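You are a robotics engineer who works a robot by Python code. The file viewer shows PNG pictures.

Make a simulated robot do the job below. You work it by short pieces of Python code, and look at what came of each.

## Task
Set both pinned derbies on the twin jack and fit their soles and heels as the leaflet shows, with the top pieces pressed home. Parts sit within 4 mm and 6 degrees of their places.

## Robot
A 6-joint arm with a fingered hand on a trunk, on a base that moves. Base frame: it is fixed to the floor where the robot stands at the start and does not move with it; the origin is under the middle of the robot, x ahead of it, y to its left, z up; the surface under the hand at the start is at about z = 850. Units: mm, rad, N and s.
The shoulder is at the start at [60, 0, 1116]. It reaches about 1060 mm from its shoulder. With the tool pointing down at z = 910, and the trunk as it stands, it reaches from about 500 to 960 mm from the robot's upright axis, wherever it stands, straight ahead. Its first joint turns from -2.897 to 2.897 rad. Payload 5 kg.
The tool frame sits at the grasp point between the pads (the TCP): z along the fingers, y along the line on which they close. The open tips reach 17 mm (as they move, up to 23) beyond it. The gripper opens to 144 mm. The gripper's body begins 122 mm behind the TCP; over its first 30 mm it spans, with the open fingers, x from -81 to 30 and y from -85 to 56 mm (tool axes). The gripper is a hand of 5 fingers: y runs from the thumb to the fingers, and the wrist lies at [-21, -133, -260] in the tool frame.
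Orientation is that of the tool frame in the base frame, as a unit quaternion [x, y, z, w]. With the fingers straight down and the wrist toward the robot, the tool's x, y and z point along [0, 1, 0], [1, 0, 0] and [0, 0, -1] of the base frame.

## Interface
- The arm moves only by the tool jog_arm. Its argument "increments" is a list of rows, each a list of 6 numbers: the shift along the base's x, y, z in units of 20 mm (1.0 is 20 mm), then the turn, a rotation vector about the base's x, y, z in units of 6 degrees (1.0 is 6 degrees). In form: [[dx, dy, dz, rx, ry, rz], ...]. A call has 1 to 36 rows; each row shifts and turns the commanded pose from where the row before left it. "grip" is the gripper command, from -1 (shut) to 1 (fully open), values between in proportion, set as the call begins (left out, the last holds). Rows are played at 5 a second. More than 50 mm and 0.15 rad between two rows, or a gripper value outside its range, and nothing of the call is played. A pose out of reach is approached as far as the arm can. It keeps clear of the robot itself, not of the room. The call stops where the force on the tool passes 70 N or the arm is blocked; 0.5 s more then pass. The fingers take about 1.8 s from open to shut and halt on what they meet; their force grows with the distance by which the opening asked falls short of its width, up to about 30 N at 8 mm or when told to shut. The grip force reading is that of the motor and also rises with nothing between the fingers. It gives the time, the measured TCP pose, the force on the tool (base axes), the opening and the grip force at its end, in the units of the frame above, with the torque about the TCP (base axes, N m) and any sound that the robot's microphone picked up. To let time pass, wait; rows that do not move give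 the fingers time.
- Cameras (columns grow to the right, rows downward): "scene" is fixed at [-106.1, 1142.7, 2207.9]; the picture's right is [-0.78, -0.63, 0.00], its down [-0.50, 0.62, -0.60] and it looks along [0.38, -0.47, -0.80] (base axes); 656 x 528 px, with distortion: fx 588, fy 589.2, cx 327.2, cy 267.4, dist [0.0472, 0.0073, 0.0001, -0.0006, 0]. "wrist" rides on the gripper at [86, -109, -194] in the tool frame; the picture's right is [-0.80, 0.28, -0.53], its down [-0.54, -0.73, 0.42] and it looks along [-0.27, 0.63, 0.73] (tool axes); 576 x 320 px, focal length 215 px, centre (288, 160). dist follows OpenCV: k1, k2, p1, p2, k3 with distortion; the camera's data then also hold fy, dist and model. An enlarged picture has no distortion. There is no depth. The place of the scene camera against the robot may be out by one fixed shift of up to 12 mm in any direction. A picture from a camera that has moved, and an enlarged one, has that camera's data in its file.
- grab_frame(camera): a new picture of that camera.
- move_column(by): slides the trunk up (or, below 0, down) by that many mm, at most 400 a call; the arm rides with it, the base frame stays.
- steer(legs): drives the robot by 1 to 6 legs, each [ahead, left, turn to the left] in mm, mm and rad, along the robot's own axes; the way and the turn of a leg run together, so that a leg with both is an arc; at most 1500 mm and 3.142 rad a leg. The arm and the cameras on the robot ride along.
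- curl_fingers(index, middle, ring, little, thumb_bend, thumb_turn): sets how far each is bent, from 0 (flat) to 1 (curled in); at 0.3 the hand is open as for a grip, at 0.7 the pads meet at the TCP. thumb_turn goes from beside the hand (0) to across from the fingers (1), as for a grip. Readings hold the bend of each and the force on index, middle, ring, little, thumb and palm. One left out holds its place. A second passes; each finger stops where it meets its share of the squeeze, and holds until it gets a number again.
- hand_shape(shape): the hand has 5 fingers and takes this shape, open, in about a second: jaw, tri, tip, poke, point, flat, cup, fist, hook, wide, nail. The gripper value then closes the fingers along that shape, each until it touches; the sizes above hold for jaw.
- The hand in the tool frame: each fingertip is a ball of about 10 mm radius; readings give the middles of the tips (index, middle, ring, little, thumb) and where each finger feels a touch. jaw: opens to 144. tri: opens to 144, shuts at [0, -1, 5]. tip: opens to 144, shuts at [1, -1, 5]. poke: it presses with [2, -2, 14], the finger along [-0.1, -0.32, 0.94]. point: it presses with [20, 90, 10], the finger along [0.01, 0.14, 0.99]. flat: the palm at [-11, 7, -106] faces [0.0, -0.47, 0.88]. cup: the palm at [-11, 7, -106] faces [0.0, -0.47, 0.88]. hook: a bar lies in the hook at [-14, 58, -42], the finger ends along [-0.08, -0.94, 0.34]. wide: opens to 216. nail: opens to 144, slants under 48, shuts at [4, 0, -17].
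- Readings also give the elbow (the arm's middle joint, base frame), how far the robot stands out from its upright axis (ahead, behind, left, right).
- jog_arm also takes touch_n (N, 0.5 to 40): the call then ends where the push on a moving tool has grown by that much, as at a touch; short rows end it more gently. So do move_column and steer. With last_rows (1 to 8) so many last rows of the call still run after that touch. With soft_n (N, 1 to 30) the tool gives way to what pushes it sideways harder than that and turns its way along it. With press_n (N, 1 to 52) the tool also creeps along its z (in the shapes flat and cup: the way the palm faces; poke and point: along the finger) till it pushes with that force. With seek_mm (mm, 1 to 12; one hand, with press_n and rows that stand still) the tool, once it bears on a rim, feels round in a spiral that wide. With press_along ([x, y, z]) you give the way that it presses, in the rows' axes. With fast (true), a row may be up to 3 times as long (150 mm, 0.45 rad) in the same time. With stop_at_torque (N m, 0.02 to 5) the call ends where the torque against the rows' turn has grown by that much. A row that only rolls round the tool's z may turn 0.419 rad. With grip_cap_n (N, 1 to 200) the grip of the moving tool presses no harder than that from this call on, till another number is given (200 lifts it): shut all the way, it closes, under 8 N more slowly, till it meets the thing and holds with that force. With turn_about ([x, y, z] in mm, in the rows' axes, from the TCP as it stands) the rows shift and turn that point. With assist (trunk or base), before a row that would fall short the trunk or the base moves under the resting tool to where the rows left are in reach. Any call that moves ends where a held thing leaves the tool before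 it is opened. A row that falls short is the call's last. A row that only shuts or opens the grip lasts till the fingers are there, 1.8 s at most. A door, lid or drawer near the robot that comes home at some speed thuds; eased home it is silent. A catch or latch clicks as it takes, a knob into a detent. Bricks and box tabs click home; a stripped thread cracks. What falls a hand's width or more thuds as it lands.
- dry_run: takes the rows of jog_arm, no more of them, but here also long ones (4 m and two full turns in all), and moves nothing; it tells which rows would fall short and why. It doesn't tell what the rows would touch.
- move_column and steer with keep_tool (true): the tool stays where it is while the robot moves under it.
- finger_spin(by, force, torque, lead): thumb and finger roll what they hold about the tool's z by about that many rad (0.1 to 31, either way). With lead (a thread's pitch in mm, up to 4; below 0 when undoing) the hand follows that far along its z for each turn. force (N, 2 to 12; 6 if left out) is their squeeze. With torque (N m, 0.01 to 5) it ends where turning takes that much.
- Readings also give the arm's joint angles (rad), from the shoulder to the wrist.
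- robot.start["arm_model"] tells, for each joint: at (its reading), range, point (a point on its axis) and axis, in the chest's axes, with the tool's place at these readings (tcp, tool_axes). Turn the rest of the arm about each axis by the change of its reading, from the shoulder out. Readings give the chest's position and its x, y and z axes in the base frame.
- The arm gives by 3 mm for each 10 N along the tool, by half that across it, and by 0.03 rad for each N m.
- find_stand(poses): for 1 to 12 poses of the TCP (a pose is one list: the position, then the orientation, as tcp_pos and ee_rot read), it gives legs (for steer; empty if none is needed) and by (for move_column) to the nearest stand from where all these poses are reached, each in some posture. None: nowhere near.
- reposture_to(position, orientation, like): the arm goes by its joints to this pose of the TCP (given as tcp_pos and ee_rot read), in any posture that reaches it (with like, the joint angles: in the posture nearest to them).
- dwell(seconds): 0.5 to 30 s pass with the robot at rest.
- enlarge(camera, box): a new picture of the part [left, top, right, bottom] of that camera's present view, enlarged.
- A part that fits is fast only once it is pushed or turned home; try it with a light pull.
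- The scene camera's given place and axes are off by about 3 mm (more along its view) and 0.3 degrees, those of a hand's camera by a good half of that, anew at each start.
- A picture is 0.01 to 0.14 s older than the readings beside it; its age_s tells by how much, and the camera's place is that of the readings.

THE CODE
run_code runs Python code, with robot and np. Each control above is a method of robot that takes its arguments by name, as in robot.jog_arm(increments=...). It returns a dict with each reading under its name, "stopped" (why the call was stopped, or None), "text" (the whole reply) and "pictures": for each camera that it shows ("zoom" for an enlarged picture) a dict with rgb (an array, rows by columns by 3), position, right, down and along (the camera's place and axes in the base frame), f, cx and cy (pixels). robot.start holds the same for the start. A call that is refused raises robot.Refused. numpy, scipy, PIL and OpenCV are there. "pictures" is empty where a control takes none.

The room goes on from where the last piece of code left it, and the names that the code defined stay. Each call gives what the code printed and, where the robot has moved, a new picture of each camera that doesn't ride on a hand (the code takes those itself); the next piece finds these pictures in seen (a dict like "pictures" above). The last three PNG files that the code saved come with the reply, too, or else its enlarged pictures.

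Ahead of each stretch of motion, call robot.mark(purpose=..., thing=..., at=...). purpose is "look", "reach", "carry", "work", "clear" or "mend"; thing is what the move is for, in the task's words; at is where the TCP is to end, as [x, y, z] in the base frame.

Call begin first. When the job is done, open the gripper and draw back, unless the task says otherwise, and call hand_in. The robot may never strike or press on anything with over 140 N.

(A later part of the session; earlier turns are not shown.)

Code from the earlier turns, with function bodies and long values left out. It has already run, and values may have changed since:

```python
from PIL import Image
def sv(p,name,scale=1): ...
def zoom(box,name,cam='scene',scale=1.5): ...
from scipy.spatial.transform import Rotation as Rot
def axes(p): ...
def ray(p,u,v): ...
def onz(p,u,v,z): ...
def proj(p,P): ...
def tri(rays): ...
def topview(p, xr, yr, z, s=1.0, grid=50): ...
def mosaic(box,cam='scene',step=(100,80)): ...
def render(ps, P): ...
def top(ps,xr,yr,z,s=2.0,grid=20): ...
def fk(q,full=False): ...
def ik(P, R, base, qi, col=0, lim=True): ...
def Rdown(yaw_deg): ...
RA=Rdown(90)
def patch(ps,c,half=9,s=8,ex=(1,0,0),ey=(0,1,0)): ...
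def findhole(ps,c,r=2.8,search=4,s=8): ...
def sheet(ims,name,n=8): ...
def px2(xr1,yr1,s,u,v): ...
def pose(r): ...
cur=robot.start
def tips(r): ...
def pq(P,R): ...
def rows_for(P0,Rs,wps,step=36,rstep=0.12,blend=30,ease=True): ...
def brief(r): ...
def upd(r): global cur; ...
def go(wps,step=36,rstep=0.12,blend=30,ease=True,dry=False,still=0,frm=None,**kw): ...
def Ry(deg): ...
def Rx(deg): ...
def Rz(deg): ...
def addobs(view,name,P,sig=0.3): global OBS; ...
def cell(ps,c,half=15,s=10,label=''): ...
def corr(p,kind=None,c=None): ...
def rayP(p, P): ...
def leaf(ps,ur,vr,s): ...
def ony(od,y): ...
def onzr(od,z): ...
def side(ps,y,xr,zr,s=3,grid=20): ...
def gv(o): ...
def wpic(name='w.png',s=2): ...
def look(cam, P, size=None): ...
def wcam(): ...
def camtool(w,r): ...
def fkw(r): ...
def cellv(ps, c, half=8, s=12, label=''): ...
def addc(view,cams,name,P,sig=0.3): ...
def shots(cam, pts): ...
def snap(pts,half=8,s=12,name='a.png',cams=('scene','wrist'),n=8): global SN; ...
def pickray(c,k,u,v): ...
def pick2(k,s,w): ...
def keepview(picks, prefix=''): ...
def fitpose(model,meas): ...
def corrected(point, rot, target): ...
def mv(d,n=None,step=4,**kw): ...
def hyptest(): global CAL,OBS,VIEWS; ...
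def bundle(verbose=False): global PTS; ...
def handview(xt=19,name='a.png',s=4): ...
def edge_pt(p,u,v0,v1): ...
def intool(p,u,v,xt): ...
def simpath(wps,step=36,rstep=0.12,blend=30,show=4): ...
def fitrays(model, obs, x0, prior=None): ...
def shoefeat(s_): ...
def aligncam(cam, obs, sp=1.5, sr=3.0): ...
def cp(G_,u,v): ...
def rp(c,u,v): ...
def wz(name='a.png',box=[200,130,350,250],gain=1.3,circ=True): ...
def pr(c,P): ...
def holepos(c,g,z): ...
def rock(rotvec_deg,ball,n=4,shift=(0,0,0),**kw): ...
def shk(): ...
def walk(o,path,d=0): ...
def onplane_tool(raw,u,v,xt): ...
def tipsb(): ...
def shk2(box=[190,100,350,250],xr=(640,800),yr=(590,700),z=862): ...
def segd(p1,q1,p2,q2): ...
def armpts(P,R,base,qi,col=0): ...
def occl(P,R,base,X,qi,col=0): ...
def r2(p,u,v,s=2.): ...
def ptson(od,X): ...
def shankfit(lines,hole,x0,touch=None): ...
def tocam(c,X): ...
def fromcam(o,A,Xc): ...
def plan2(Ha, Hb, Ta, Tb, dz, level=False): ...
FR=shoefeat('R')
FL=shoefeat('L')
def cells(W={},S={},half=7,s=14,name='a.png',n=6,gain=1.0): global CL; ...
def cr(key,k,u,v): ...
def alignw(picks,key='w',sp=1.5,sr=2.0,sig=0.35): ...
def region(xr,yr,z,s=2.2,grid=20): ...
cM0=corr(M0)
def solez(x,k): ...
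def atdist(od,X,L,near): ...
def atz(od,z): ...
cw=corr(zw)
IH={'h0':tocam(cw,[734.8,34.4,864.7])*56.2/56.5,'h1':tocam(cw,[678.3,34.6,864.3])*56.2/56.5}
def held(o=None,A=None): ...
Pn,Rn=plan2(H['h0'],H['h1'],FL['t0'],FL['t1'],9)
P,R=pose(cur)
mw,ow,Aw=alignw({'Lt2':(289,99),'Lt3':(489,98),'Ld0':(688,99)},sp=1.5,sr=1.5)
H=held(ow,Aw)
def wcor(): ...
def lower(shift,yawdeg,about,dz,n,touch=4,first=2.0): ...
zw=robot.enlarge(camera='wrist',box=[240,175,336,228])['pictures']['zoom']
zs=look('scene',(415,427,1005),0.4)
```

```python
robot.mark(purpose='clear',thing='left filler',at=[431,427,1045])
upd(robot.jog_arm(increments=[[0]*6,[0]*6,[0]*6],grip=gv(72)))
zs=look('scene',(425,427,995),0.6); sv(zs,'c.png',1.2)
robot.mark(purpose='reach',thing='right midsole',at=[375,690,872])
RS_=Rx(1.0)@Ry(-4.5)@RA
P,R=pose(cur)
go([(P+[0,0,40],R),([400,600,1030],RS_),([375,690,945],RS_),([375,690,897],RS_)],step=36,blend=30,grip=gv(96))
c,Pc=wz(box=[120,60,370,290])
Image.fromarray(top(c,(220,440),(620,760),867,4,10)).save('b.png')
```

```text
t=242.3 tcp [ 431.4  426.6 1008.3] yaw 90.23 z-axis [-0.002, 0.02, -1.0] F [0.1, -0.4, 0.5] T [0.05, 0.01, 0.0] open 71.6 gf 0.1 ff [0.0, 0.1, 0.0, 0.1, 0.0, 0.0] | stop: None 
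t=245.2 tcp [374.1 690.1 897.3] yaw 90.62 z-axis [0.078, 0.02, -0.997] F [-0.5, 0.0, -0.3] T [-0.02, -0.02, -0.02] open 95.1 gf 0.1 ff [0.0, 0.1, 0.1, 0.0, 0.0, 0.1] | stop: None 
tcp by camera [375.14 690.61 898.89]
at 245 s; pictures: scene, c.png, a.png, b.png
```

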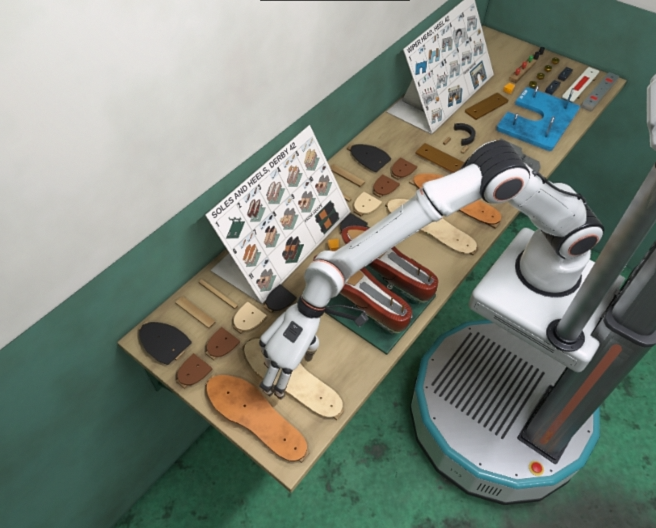

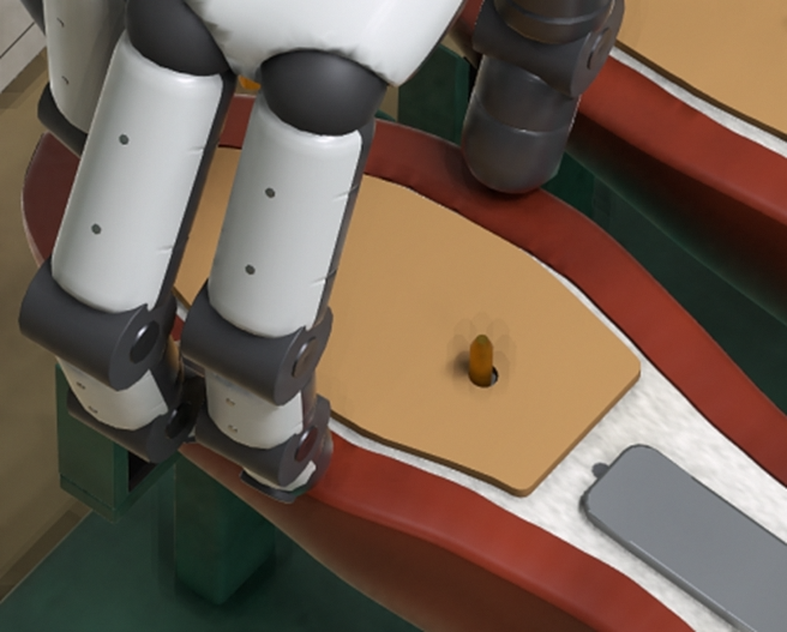

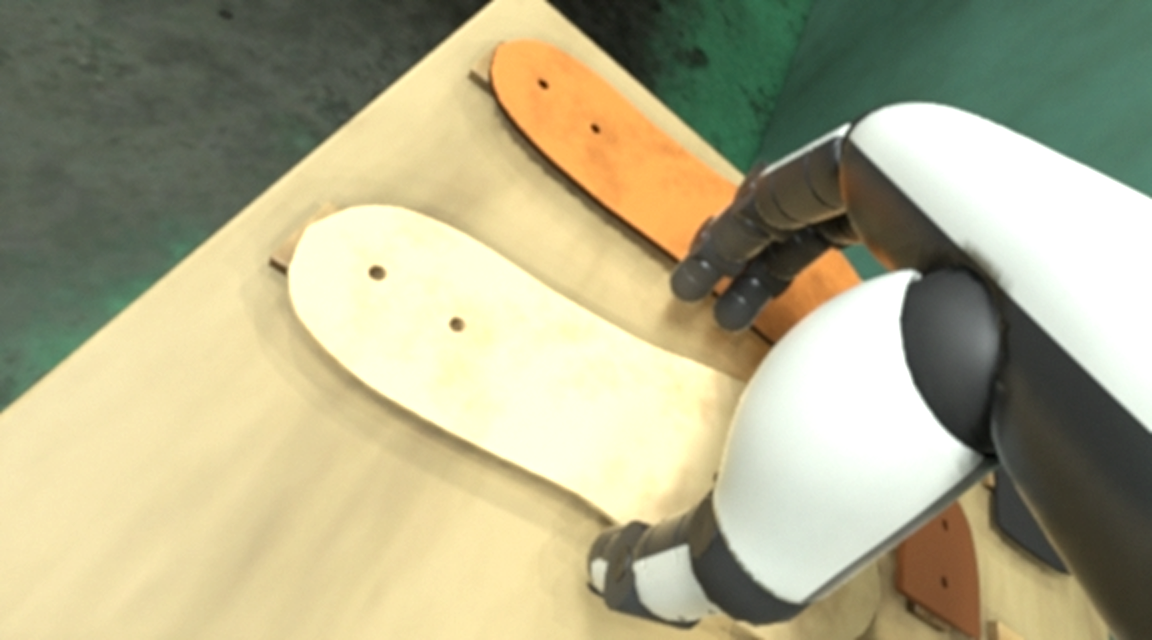

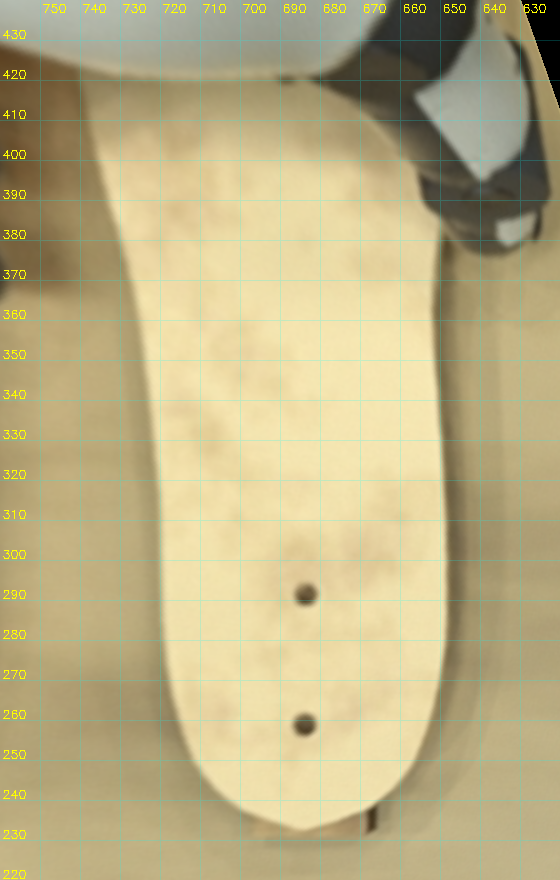

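```python
P,R=pose(cur)
go([(P+[0,-0.7,-26.6],RS_)],step=10); tipsb()
upd(robot.jog_arm(increments=[[0]*6,[0]*6],grip=-1,grip_cap_n=18)); tipsb(); print(cur['fingertips'])
K='midL'
cells(W={'h3':PTS[K+'3'],'h2':PTS[K+'2']},S={'h3':PTS[K+'3'],'h2':PTS[K+'2'],'h1':PTS[K+'1'],'h0':PTS[K+'0']},n=6)
c,Pc=wz('b.png',box=[120,60,440,320])
```

```text
t=246.8 tcp [376.  689.3 870.6] yaw 89.70 z-axis [0.08, 0.02, -0.997] F [-0.2, 0.0, 0.2] T [-0.03, 0.01, 0.01] open 95.1 gf 0.1 ff [0.0, 0.1, 0.0, 0.0, 0.1, 0.0] | stop: None 
bend [0.43, 0.43, 0.95, 0.96, 0.44, 1.0] tips [[364.9, 747.4, 865.2], [389.1, 747.6, 866.8], [377.3, 630.8, 866.0]] touch []
t=248.5 tcp [376.  689.2 870.4] yaw 89.59 z-axis [0.08, 0.02, -0.997] F [-0.1, 0.6, 0.2] T [0.0, 0.02, 0.0] open 70.8 gf 18.1 ff [7.2, 7.4, 0.1, 0.0, 14.5, 0.0] | stop: None 
bend [0.51, 0.49, 0.97, 0.98, 0.5, 1.0] tips [[364.1, 732.6, 864.4], [388.8, 736.9, 866.5], [374.3, 642.1, 865.5]] touch [('i', [364.4, 725.2, 864.7], [12.3, 35.8, 5.5]), ('m', [390.9, 729.1, 866.7], [-14.2, 39.9, 5.7]), ('t', [377.6, 650.2, 864.7], [-1.5, -39.1, 5.0])]
[[12.7, 43.2, 5.9], [-12.0, 47.7, 5.8], [-34.9, -9.7, -83.2], [-51.0, -10.8, -91.8], [1.7, -47.2, 3.8]]
tcp by camera [374.59 689.32 870.65]
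at 248 s; pictures: scene, a.png, b.png
```

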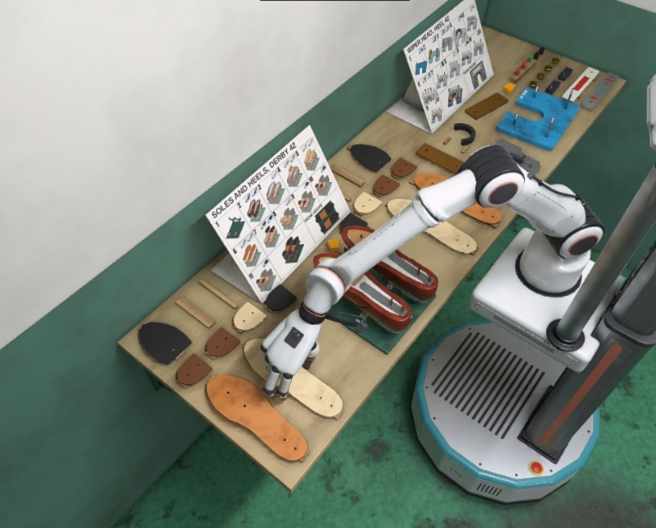

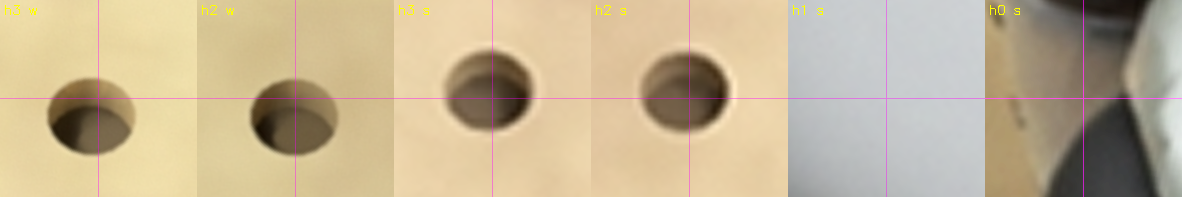

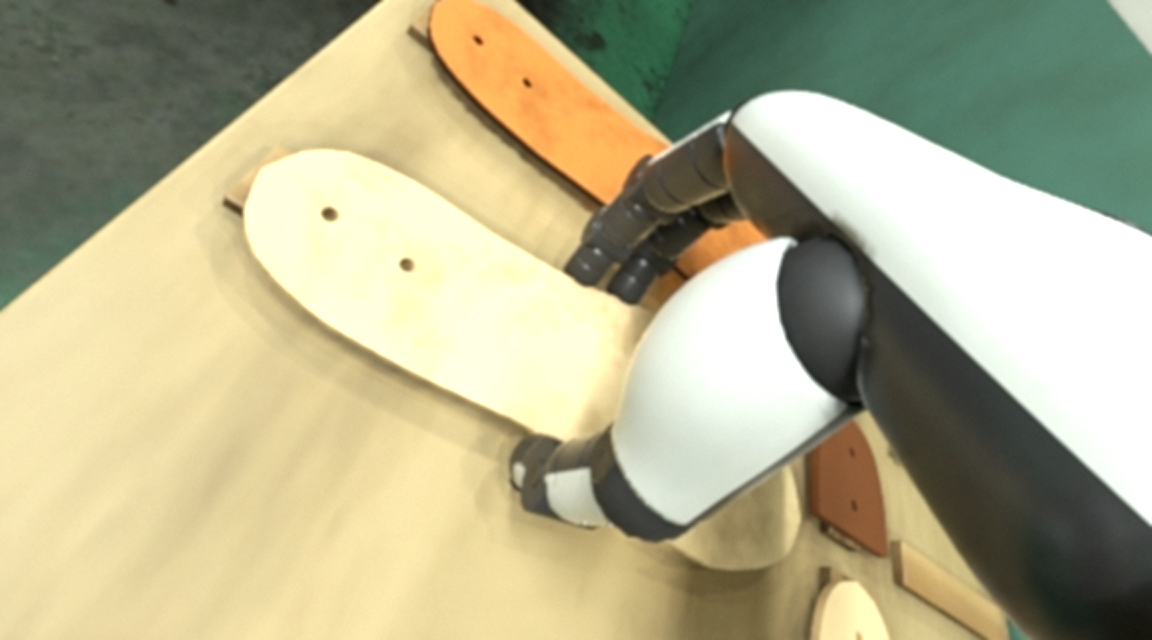

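```python
pk_={'h3w':cr('w','h3',92,116),'h2w':cr('w','h2',294,116),'h3s':cr('s','h3',488,90),'h2s':cr('s','h2',685,91)}
print(tri([pk_['h3w'],pk_['h3s']]),tri([pk_['h2w'],pk_['h2s']]),PTS['midL3'],PTS['midL2'])
toe=np.array([537.5,686.5,864.])
zt=corr(look('wrist',toe,0.6)); zs=corr(look('scene',toe,0.5))
a=top(zt,(505,550),(655,720),864,9,10); b=top(zs,(505,550),(655,720),864,9,10); m0=top(cM0,(505,550),(655,720),864,9,10)
a=np.clip(a*1.4,0,255).astype(np.uint8)
Image.fromarray(np.hstack([a,b,m0])).save('a.png'); sv(zt,'b.png',1.5)
```

```text
(array([259.1 , 685.88, 862.71]), [0.6, 0.6]) (array([292.21, 685.96, 861.89]), [0.55, 0.55]) [258.84 686.67 863.54] [291.88 686.64 862.94]
at 248 s; pictures: a.png, b.png
```

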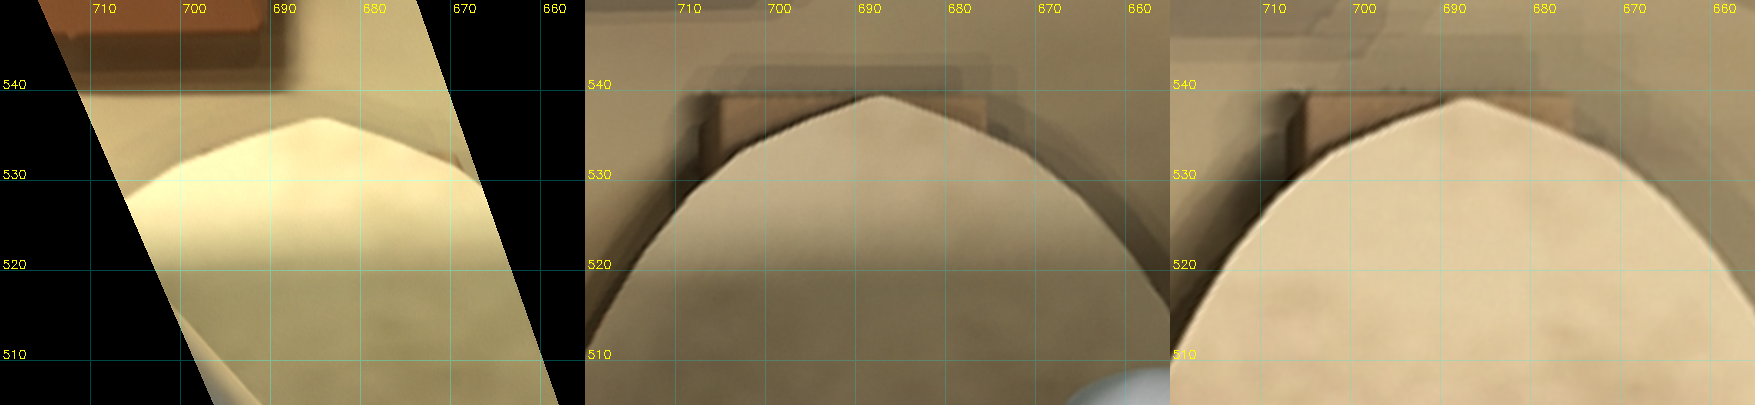

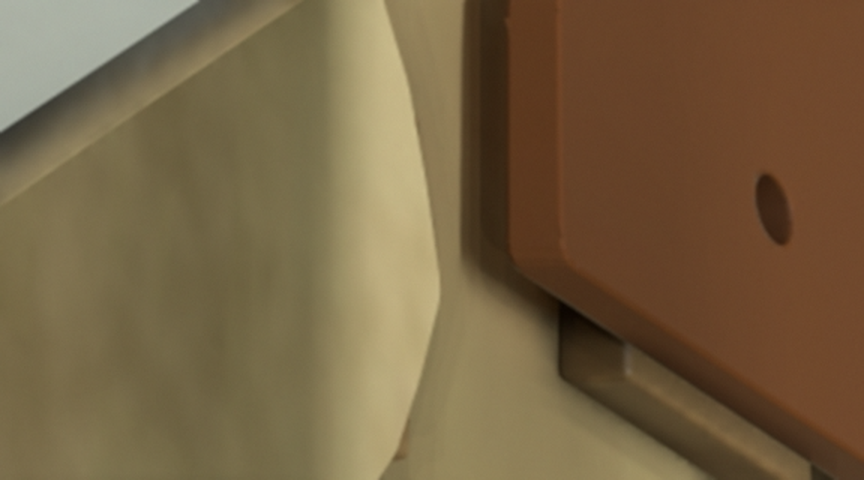

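```python
SOLE={'h%d'%i:PTS['midL%d'%i]-PTS['midL3'] for i in range(4)}; SOLE['toe']=np.array([540.0,686.5,862.6])-PTS['midL3']
cw=CL['cam']['w'][0]
def grabsole(h3,yaw,cw,off):
    Rm=Rz(yaw); return {k:tocam(cw,np.array(h3)+off+Rm@v) for k,v in SOLE.items()}
IH=grabsole([258.9,686.2,863.5],0.05,cw,np.array([0.3,-1.0,0]))
def plansole(H,F,top3,pitch=-1.3):
    # bring the heel hole over its pin, the hole line along the pins, and pitch the sole as the shoe
    u=H['h0']-H['h3']; v=F['t0']-F['t3']; a=np.degrees(np.arctan2(v[1],v[0])-np.arctan2(u[1],u[0]))
    el=np.degrees(np.arctan2(u[2],np.hypot(*u[:2]))); want=np.degrees(np.arctan2(12.3,215.5))
    rot=Rot.from_rotvec([0,0,a],degrees=True)*Rot.from_rotvec([0,el-want,0],degrees=True)
    mid=(H['h3']+H['h2']+H['h1']+H['h0'])/4; tg=(F['t3']+F['t2']+F['t1']+F['t0'])/4
    tg[2]=top3+rot.apply(mid-H['h3'])[2]; print('yaw %.2f pitch %.2f shift'%(a,el-want),tg-mid)
    return corrected(mid,rot,tg)
H=held(cw['position'],axes(cw)); Pn,Rn=plansole(H,FR,1020.5); print(Pn)
robot.mark(purpose='carry',thing='right midsole',at=[float(x) for x in Pn-[0,0,35]])
P,R=pose(cur)
go([(P+[0,0,60],R),([368,590,1045],Rn),(Pn+[0,45,28],Rn),(Pn,Rn)],step=32,blend=30); tipsb()
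H=held(); print(H)
cells(W={'h3':H['h3'],'h2':H['h2'],'toe':H['toe'],'Lt3':FL['t3'],'Lt2':FL['t2']},S={'h3':H['h3'],'h2':H['h2'],'h1':H['h1'],'h0':H['h0'],'toe':H['toe']},n=5)
c,Pc=wz('b.png',box=[120,60,440,320])
```

```text
yaw 0.32 pitch -1.28 shift [ -15.16 -377.95  159.27]
[ 360.75  311.34 1030.  ]
t=252.4 tcp [ 357.2  312.  1029.5] yaw 89.96 z-axis [0.106, 0.024, -0.994] F [0.2, 0.2, -1.3] T [-0.02, 0.02, 0.03] open 68.8 gf 18.2 ff [8.5, 8.4, 0.1, 0.0, 16.8, 0.0] | stop: None 
bend [0.52, 0.5, 1.0, 1.0, 0.51, 1.0] tips [[345.7, 354.1, 1023.7], [369.5, 358.6, 1025.5], [357.1, 264.2, 1025.0]] touch [('i', [347.4, 348.0, 1023.3], [10.5, 35.8, 6.0]), ('m', [371.7, 350.4, 1026.1], [-13.9, 38.3, 5.8]), ('t', [358.1, 271.8, 1023.7], [-0.4, -40.3, 4.9])]
{'h0': array([ 457.72,  308.98, 1032.92]), 'h1': array([ 401.61,  308.91, 1033.71]), 'h2': array([ 275.55,  308.55, 1020.2 ]), 'h3': array([ 242.51,  308.48, 1019.97]), 'toe': array([ 523.6 ,  309.18, 1026.16])}
tcp by camera [ 357.38  313.3  1030.18]
at 252 s; pictures: scene, a.png, b.png
```

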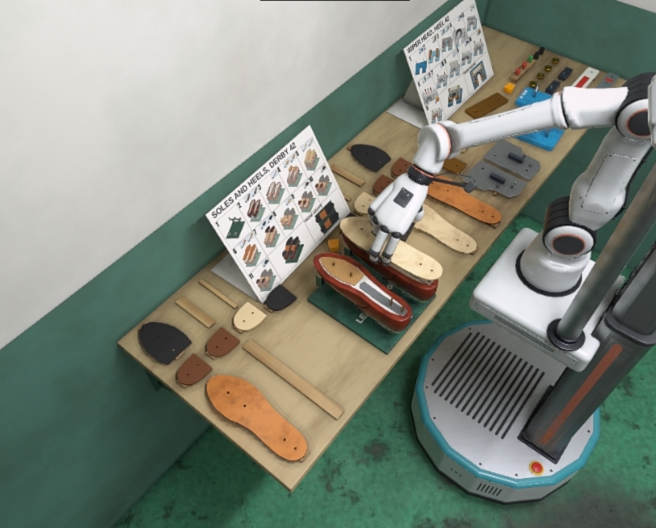

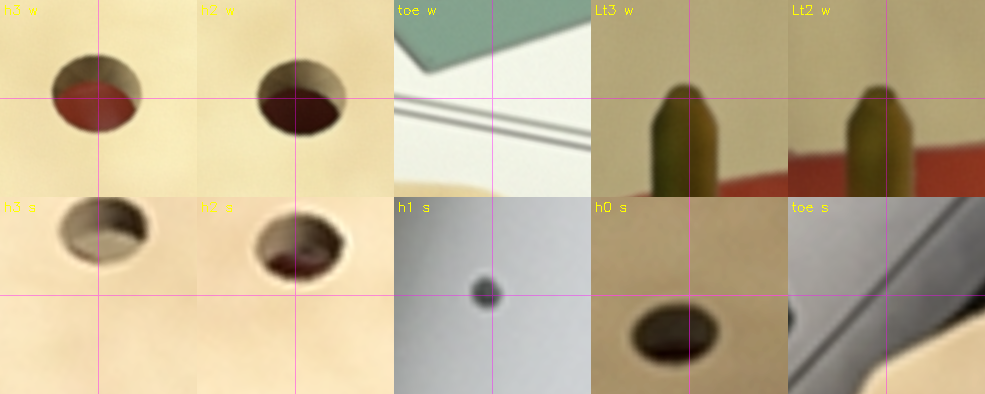

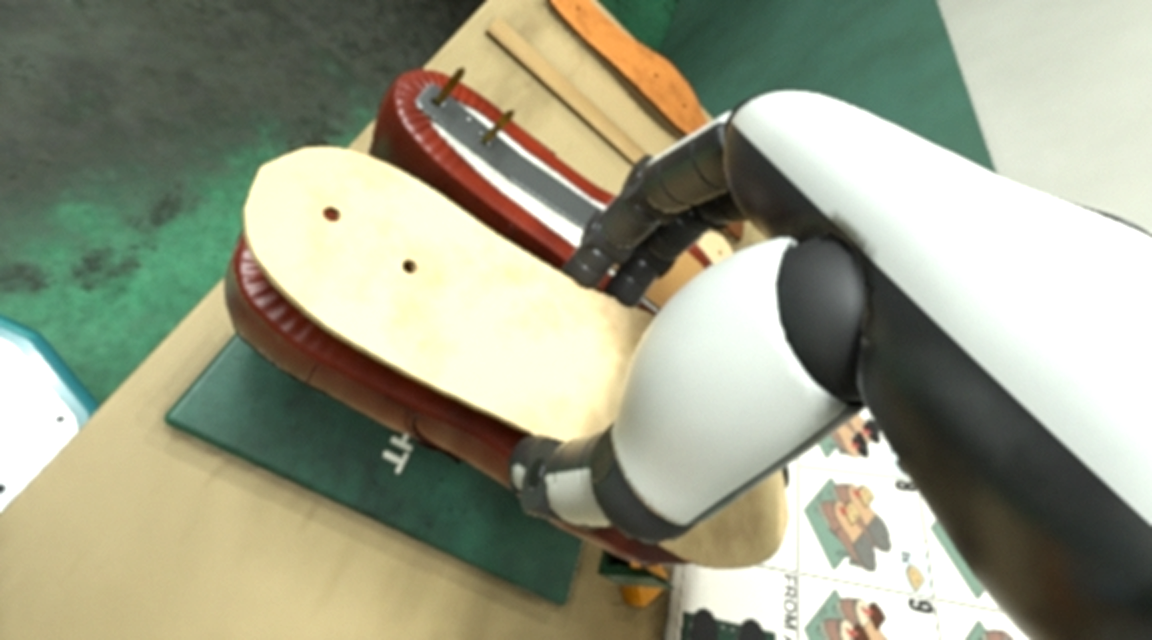

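```python
mw,ow,Aw=alignw({'Lt3':(684,92),'Lt2':(879,93)},sp=1.5,sr=1.0)
def fitsole(obs,H0,model=None,roll=2.0):
    model=model or SOLE
    t_,Rm=fitrays(model,obs,np.r_[H0,0,0,0],prior=lambda x:[x[3]/roll])
    return {k:t_+Rm.apply(v) for k,v in model.items()}
obs=[('h3',mw(cr('w','h3',96,93)),0.35),('h2',mw(cr('w','h2',302,97)),0.35),('h3',cr('s','h3',104,230),0.3),('h2',cr('s','h2',300,246),0.3),('h0',cr('s','h0',674,333),0.3)]
H=fitsole(obs,H['h3']); print(H)
cells(W={'toe':H['toe']},S={'toe':H['toe'],'Lt2':FL['t2'],'Lt0':FL['t0']},n=5)
```

```text
align [ 0.39 -0.33 -0.22 -0.05 -0.04 -0.04] res [0.04 0.06]
pose [ 243.06  305.93 1024.23   -0.07    0.78    1.01] sd [0.17 0.22 0.32 1.97 0.24 0.19] res [0.1, 0.08, 0.03, 0.01, 0.02]
{'h0': array([ 458.58,  309.58, 1028.77]), 'h1': array([ 402.56,  308.71, 1031.76]), 'h2': array([ 276.08,  306.47, 1023.18]), 'h3': array([ 243.06,  305.93, 1024.23]), 'toe': array([ 524.14,  310.69, 1019.45])}
at 252 s; pictures: a.png
```

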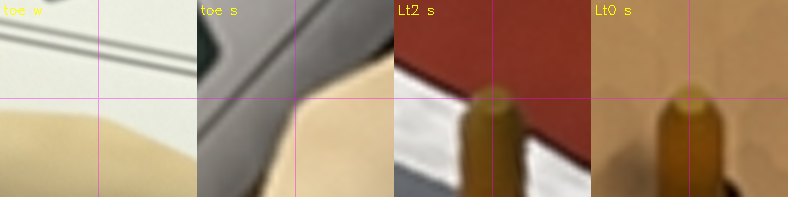

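```python
obs+=[('toe',mw(cr('w','toe',103,117)),0.6),('toe',cr('s','toe',298,103),0.5)]
H=fitsole(obs,H['h3']); IH={k:Aw@(v-ow) for k,v in H.items()}
Pn,Rn=plansole(H,FR,1018.5)
go([(Pn,Rn)],step=4,rstep=0.02); tipsb()
H=held(); print(H)
cells(W={'h3':H['h3'],'h2':H['h2'],'toe':H['toe'],'Lt3':FL['t3'],'Lt2':FL['t2']},S={'h3':H['h3'],'h2':H['h2'],'h0':H['h0'],'toe':H['toe']},n=5)
```

```text
pose [ 243.14  305.96 1024.29   -0.06    1.03    0.85] sd [0.15 0.21 0.31 1.74 0.12 0.09] res [0.16, 0.08, 0.07, 0.04, 0.29, 0.38, 0.16]
yaw -0.48 pitch -2.30 shift [ 0.85 -0.15 -1.69]
t=253.7 tcp [ 359.9  311.1 1029.1] yaw 89.40 z-axis [0.144, 0.021, -0.989] F [-0.1, -0.1, -0.6] T [0.0, -0.01, 0.01] open 69.0 gf 17.9 ff [8.5, 8.4, 0.1, 0.0, 16.9, 0.0] | stop: None 
bend [0.52, 0.5, 1.0, 1.0, 0.51, 1.0] tips [[349.1, 353.3, 1022.8], [372.9, 357.6, 1025.5], [358.8, 262.9, 1023.7]] touch [('i', [350.3, 346.5, 1022.3], [11.0, 35.1, 6.1]), ('m', [374.8, 350.3, 1026.5], [-13.8, 39.3, 5.5]), ('t', [360.7, 271.7, 1023.7], [-0.6, -39.5, 4.6])]
{'h0': array([ 460.89,  308.34, 1031.83]), 'h1': array([ 404.79,  308.11, 1032.94]), 'h2': array([ 278.66,  307.31, 1020.14]), 'h3': array([ 245.61,  307.14, 1020.09]), 'toe': array([ 526.73,  308.69, 1024.7 ])}
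at 254 s; pictures: scene, a.png
```

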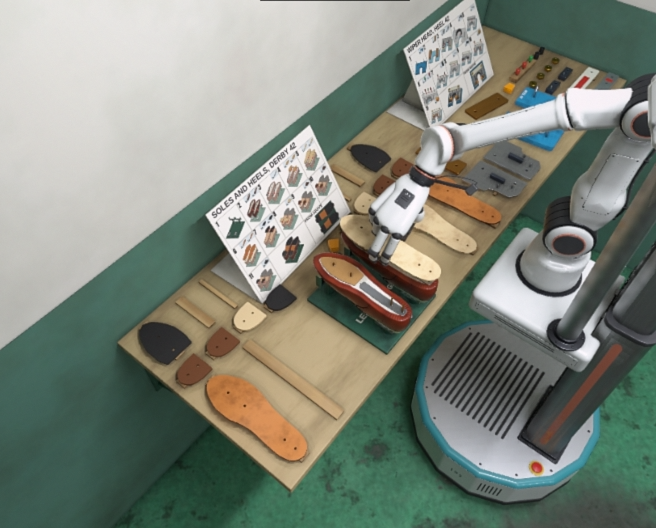

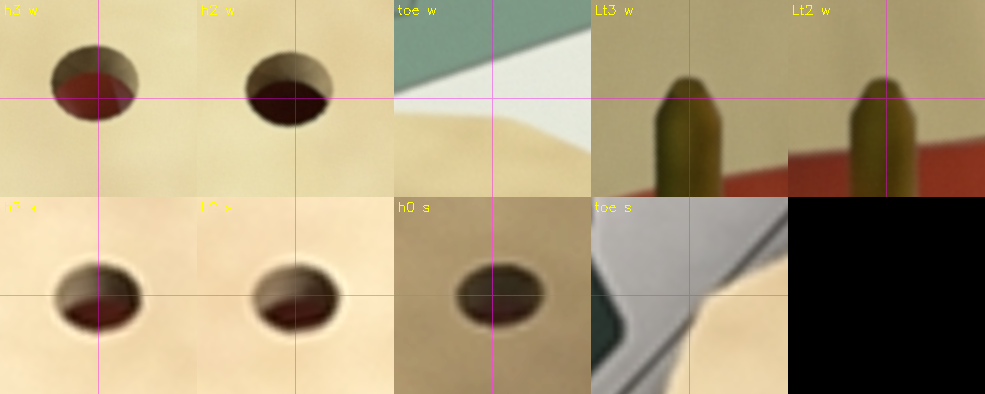

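```python
mw,ow,Aw=alignw({'Lt3':(688,83),'Lt2':(883,84)},sp=1.5,sr=1.0)
obs=[('h3',mw(cr('w','h3',95,83)),0.35),('h2',mw(cr('w','h2',289,89)),0.35),('toe',mw(cr('w','toe',508,119)),0.7),('h3',cr('s','h3',98,297),0.3),('h2',cr('s','h2',296,298),0.3),('h0',cr('s','h0',500,295),0.3),('toe',cr('s','toe',706,297),0.6)]
H=fitsole(obs,H['h3']); IH={k:Aw@(v-ow) for k,v in H.items()}
for i in range(4): print(i,H['h%d'%i]-FR['t%d'%i])
```

```text
align [ 0.1  -0.67 -0.71 -0.13 -0.01 -0.01] res [0.06 0.02]
pose [ 245.56  307.31 1020.     -0.26   -0.76   -0.07] sd [0.16 0.21 0.31 1.77 0.13 0.11] res [0.08, 0.12, 0.24, 0.05, 0.06, 0.2, 0.08]
0 [ 1.49 -0.98 25.47]
1 [ 1.46 -0.48 26.  ]
2 [1.41 0.33 7.  ]
3 [1.45 0.63 7.09]
at 254 s; pictures: none, as the robot has not moved
```

```python
lower((-1.45,0.1),0.42,[350,307,1025],20,6,touch=4,first=1.0); tipsb()
H=held(); print(H)
cells(W={'h3':H['h3'],'h2':H['h2'],'toe':H['toe'],'Lt3':FL['t3'],'Lt2':FL['t2']},S={'h3':H['h3'],'h2':H['h2'],'h0':H['h0'],'toe':H['toe']},n=5)
```

```text
t=255.5 tcp [ 358.7  311.2 1009.1] yaw 89.86 z-axis [0.14, 0.022, -0.99] F [-0.7, 0.0, -0.4] T [0.01, 0.04, -0.02] open 69.0 gf 18.4 ff [8.7, 8.3, 0.1, 0.0, 16.8, 0.0] | stop: None 
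bend [0.52, 0.5, 1.0, 1.0, 0.51, 1.0] tips [[347.5, 353.3, 1002.8], [371.3, 357.8, 1005.4], [358.0, 263.0, 1003.7]] touch [('i', [348.0, 346.5, 1002.3], [11.7, 35.1, 6.0]), ('m', [374.6, 350.0, 1005.9], [-15.1, 38.8, 6.2]), ('t', [360.6, 272.1, 1003.5], [-1.3, -39.2, 5.0])]
{'h0': array([ 460.  ,  307.74, 1011.34]), 'h1': array([ 403.91,  307.35, 1012.95]), 'h2': array([ 277.67,  306.15, 1001.27]), 'h3': array([ 244.63,  305.88, 1001.51]), 'toe': array([ 525.77,  308.26, 1003.64])}
at 256 s; pictures: scene, a.png
```

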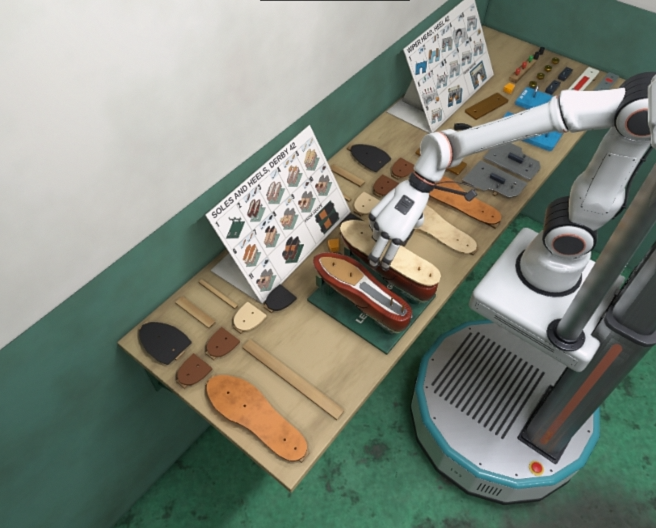

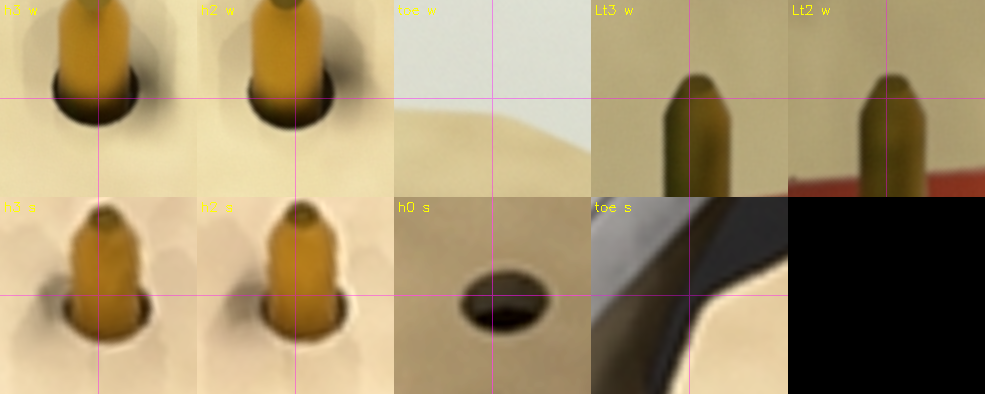

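```python
mv([0,0.2,-20],n=7,touch_n=5); tipsb()
zs=look('scene',(380,307,995),1.3); sv(zs,'a.png',1.8)
c,Pc=wz('b.png',box=[120,60,440,320])
```

```text
t=257.5 tcp [358.7 311.4 994. ] yaw 89.74 z-axis [0.144, 0.02, -0.989] F [-0.5, 0.0, 0.2] T [0.0, 0.01, -0.04] open 68.5 gf 18.4 ff [7.9, 9.3, 0.0, 0.0, 16.7, 0.0] | stop: stopped in row 7: the force on the tool changed by as much as was asked; the commanded pose now lies on the row's line, as far along as the tool got 
bend [0.52, 0.49, 1.0, 1.0, 0.51, 1.0] tips [[346.2, 352.8, 986.3], [371.4, 357.9, 990.3], [359.1, 264.0, 989.7]] touch [('i', [347.7, 345.9, 987.6], [12.1, 34.3, 5.4]), ('m', [373.4, 350.9, 990.3], [-13.7, 39.5, 6.5]), ('t', [360.8, 272.6, 987.7], [-1.5, -38.9, 5.8])]
tcp by camera [358.82 312.11 995.95]
at 257 s; pictures: scene, a.png, b.png
```

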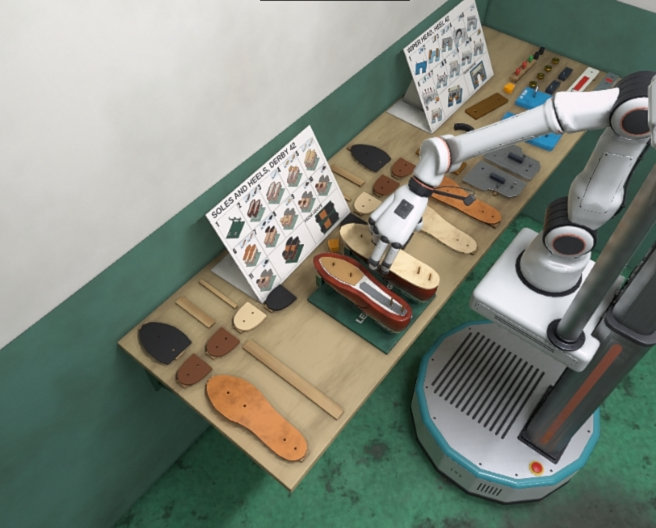

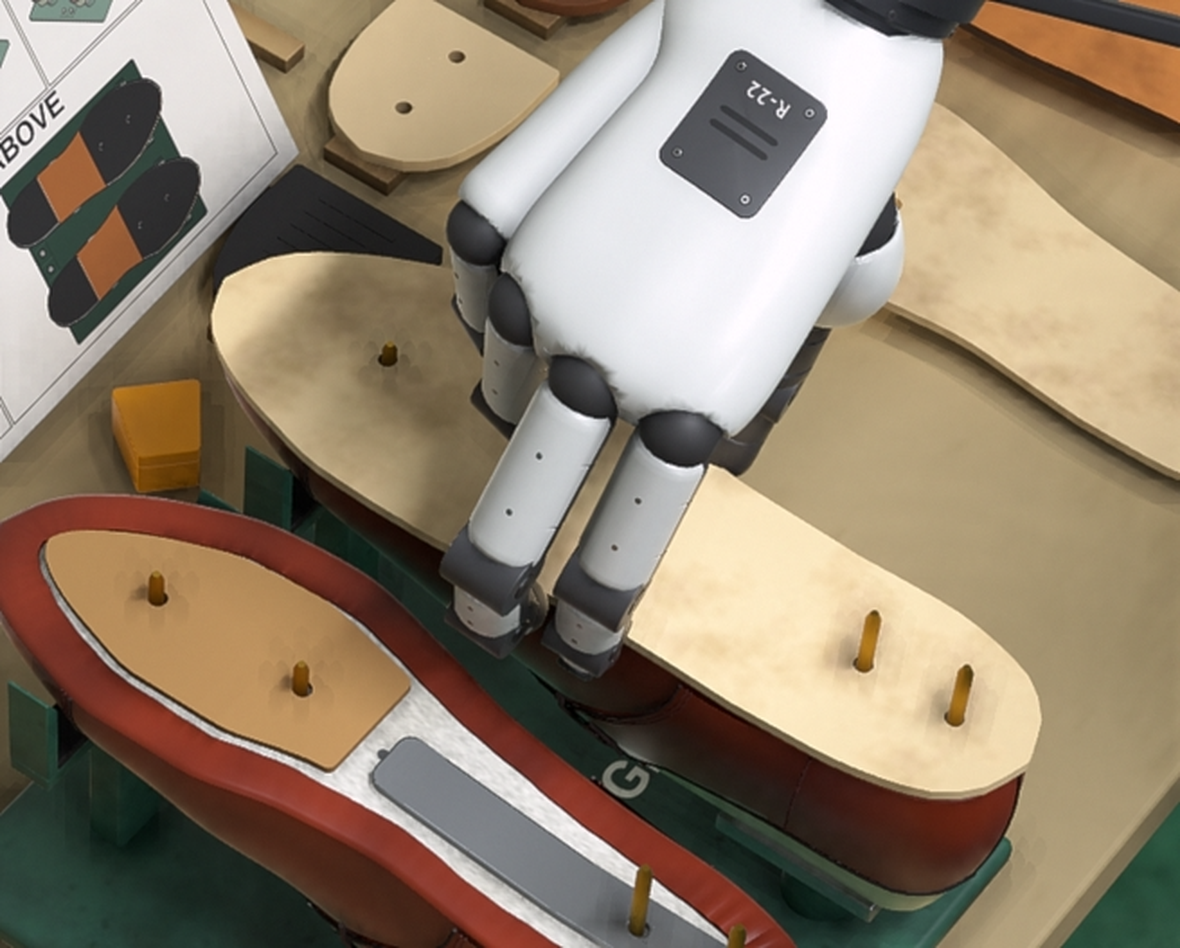

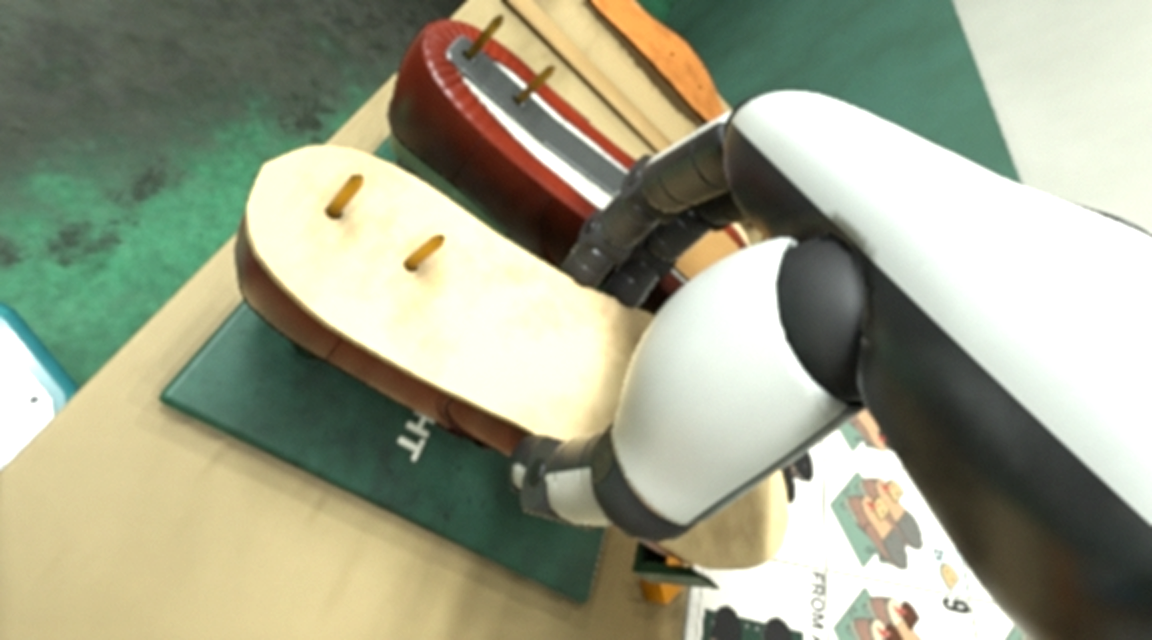

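```python
robot.mark(purpose='clear',thing='right midsole',at=[359,311,1040])
upd(robot.jog_arm(increments=[[0]*6,[0]*6],grip=gv(82)))
robot.mark(purpose='reach',thing='left midsole',at=[377,46,871])
P,R=pose(cur)
go([(P+[0,0,50],R),([372,170,1035],RS_),([377,46,945],RS_),([377,46,897],RS_)],step=36,blend=30,grip=gv(92))
c,Pc=wz(box=[120,60,370,290])
Image.fromarray(top(c,(220,440),(-20,120),867,4,10)).save('b.png')
zs=look('scene',(380,307,995),1.3); sv(zs,'c.png',1.5)
```

```text
t=259.2 tcp [358.6 311.5 992.8] yaw 89.86 z-axis [0.142, 0.022, -0.99] F [0.0, -0.7, -0.1] T [0.03, 0.01, 0.0] open 82.6 gf 0.2 ff [0.0, 0.1, 0.1, 0.0, 0.1, 0.0] | stop: None 
t=262.1 tcp [376.5  44.9 897.2] yaw 89.81 z-axis [0.082, 0.018, -0.996] F [-1.1, -0.6, 0.9] T [-0.03, -0.02, 0.0] open 92.7 gf 0.0 ff [0.1, 0.0, 0.0, 0.0, 0.1, 0.1] | stop: None 
tcp by camera [376.83  46.62 898.42]
at 262 s; pictures: scene, a.png, b.png, c.png
```

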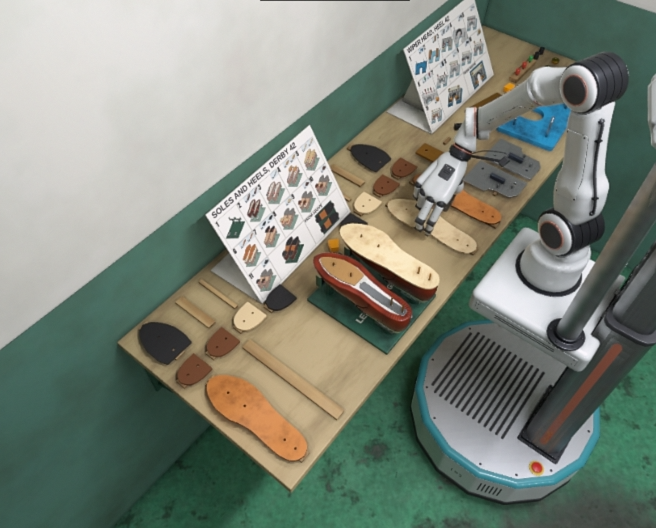

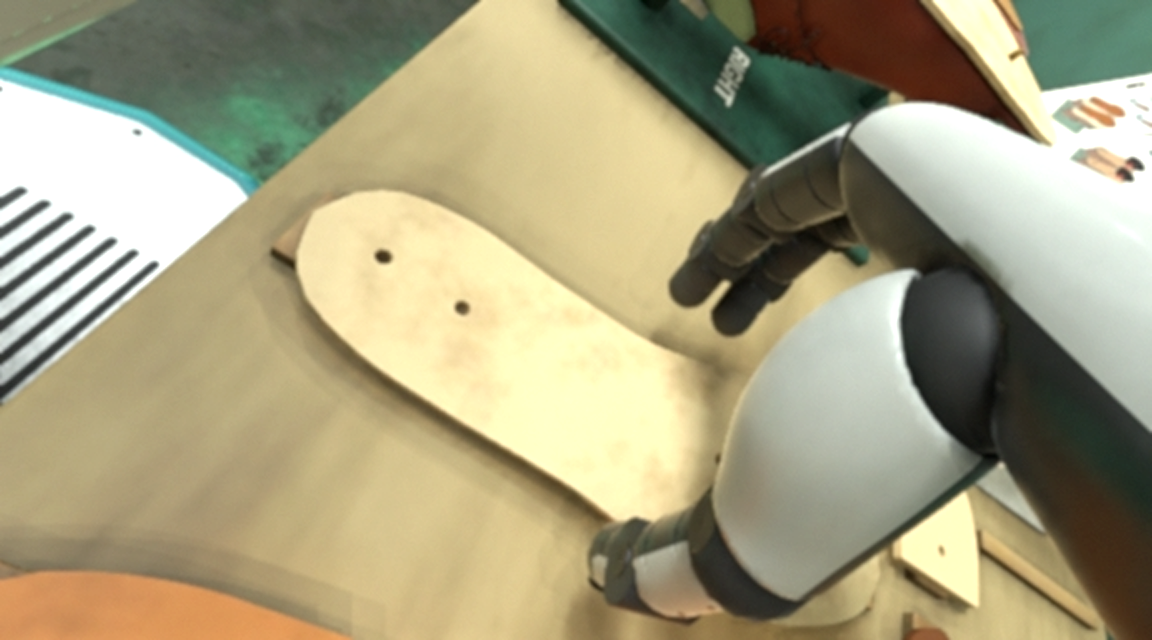

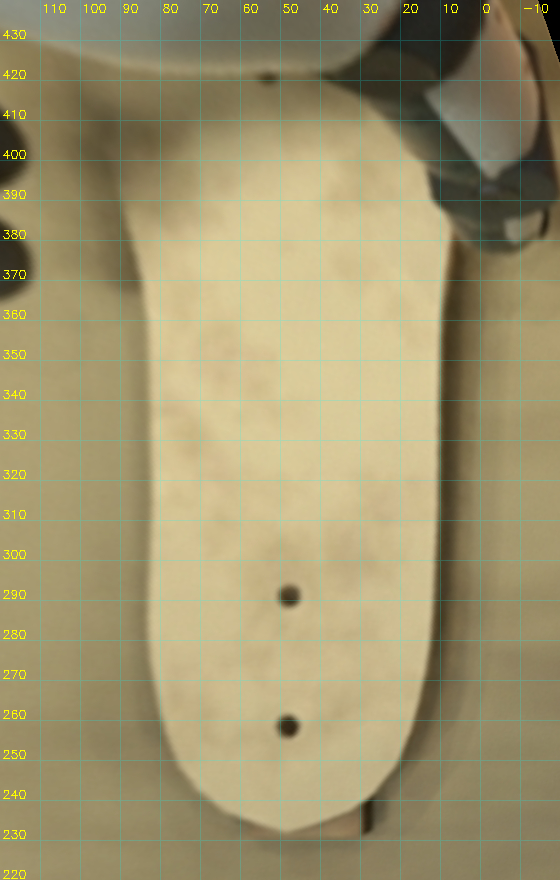

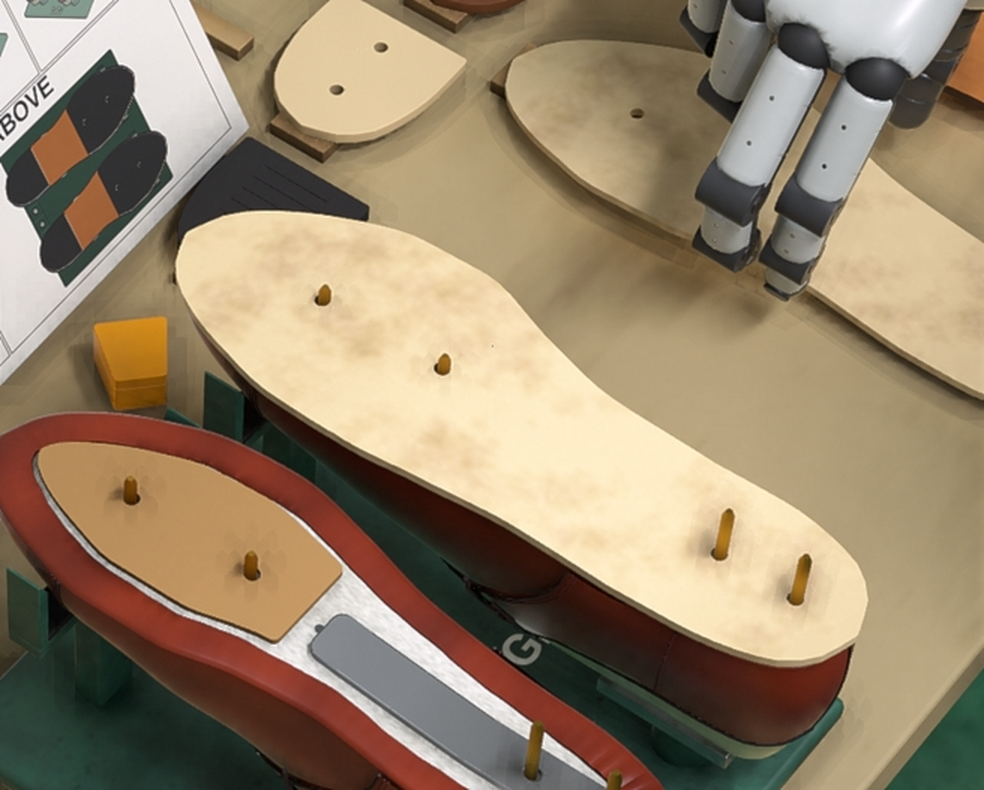

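```python
P,R=pose(cur)
go([(P+[0,0.4,-26.4],RS_)],step=10); 
upd(robot.jog_arm(increments=[[0]*6,[0]*6],grip=-1,grip_cap_n=20)); tipsb(); print(cur['fingertips'])
K='midR'
cells(W={'h3':PTS[K+'3'],'h2':PTS[K+'2'],'toe':PTS[K+'3']+SOLE['toe']},S={'h3':PTS[K+'3'],'h2':PTS[K+'2'],'h0':PTS[K+'0']},n=6)
```

```text
t=263.8 tcp [377.4  46.6 870.8] yaw 90.15 z-axis [0.076, 0.014, -0.997] F [0.7, 0.1, -0.4] T [0.04, 0.03, -0.01] open 92.7 gf 0.0 ff [0.0, 0.1, 0.1, 0.0, 0.0, 0.1] | stop: None 
t=265.3 tcp [377.3  46.4 870.7] yaw 90.15 z-axis [0.076, 0.014, -0.997] F [-0.4, -0.6, 0.9] T [0.02, -0.02, -0.03] open 71.2 gf 20.6 ff [7.2, 6.4, 0.0, 0.1, 13.7, 0.1] | stop: None 
bend [0.52, 0.5, 0.97, 0.98, 0.49, 1.0] tips [[365.6, 88.2, 864.5], [389.7, 92.0, 867.0], [378.2, -3.3, 866.4]] touch [('i', [366.4, 80.3, 864.1], [11.3, 33.8, 6.2]), ('m', [391.6, 84.2, 867.7], [-14.1, 37.7, 4.6]), ('t', [379.4, 4.6, 865.8], [-1.7, -41.9, 4.5])]
[[12.1, 41.7, 5.9], [-12.1, 45.5, 5.3], [-34.6, -10.0, -82.0], [-51.5, -11.1, -90.9], [-0.5, -49.8, 3.7]]
at 265 s; pictures: scene, a.png
```

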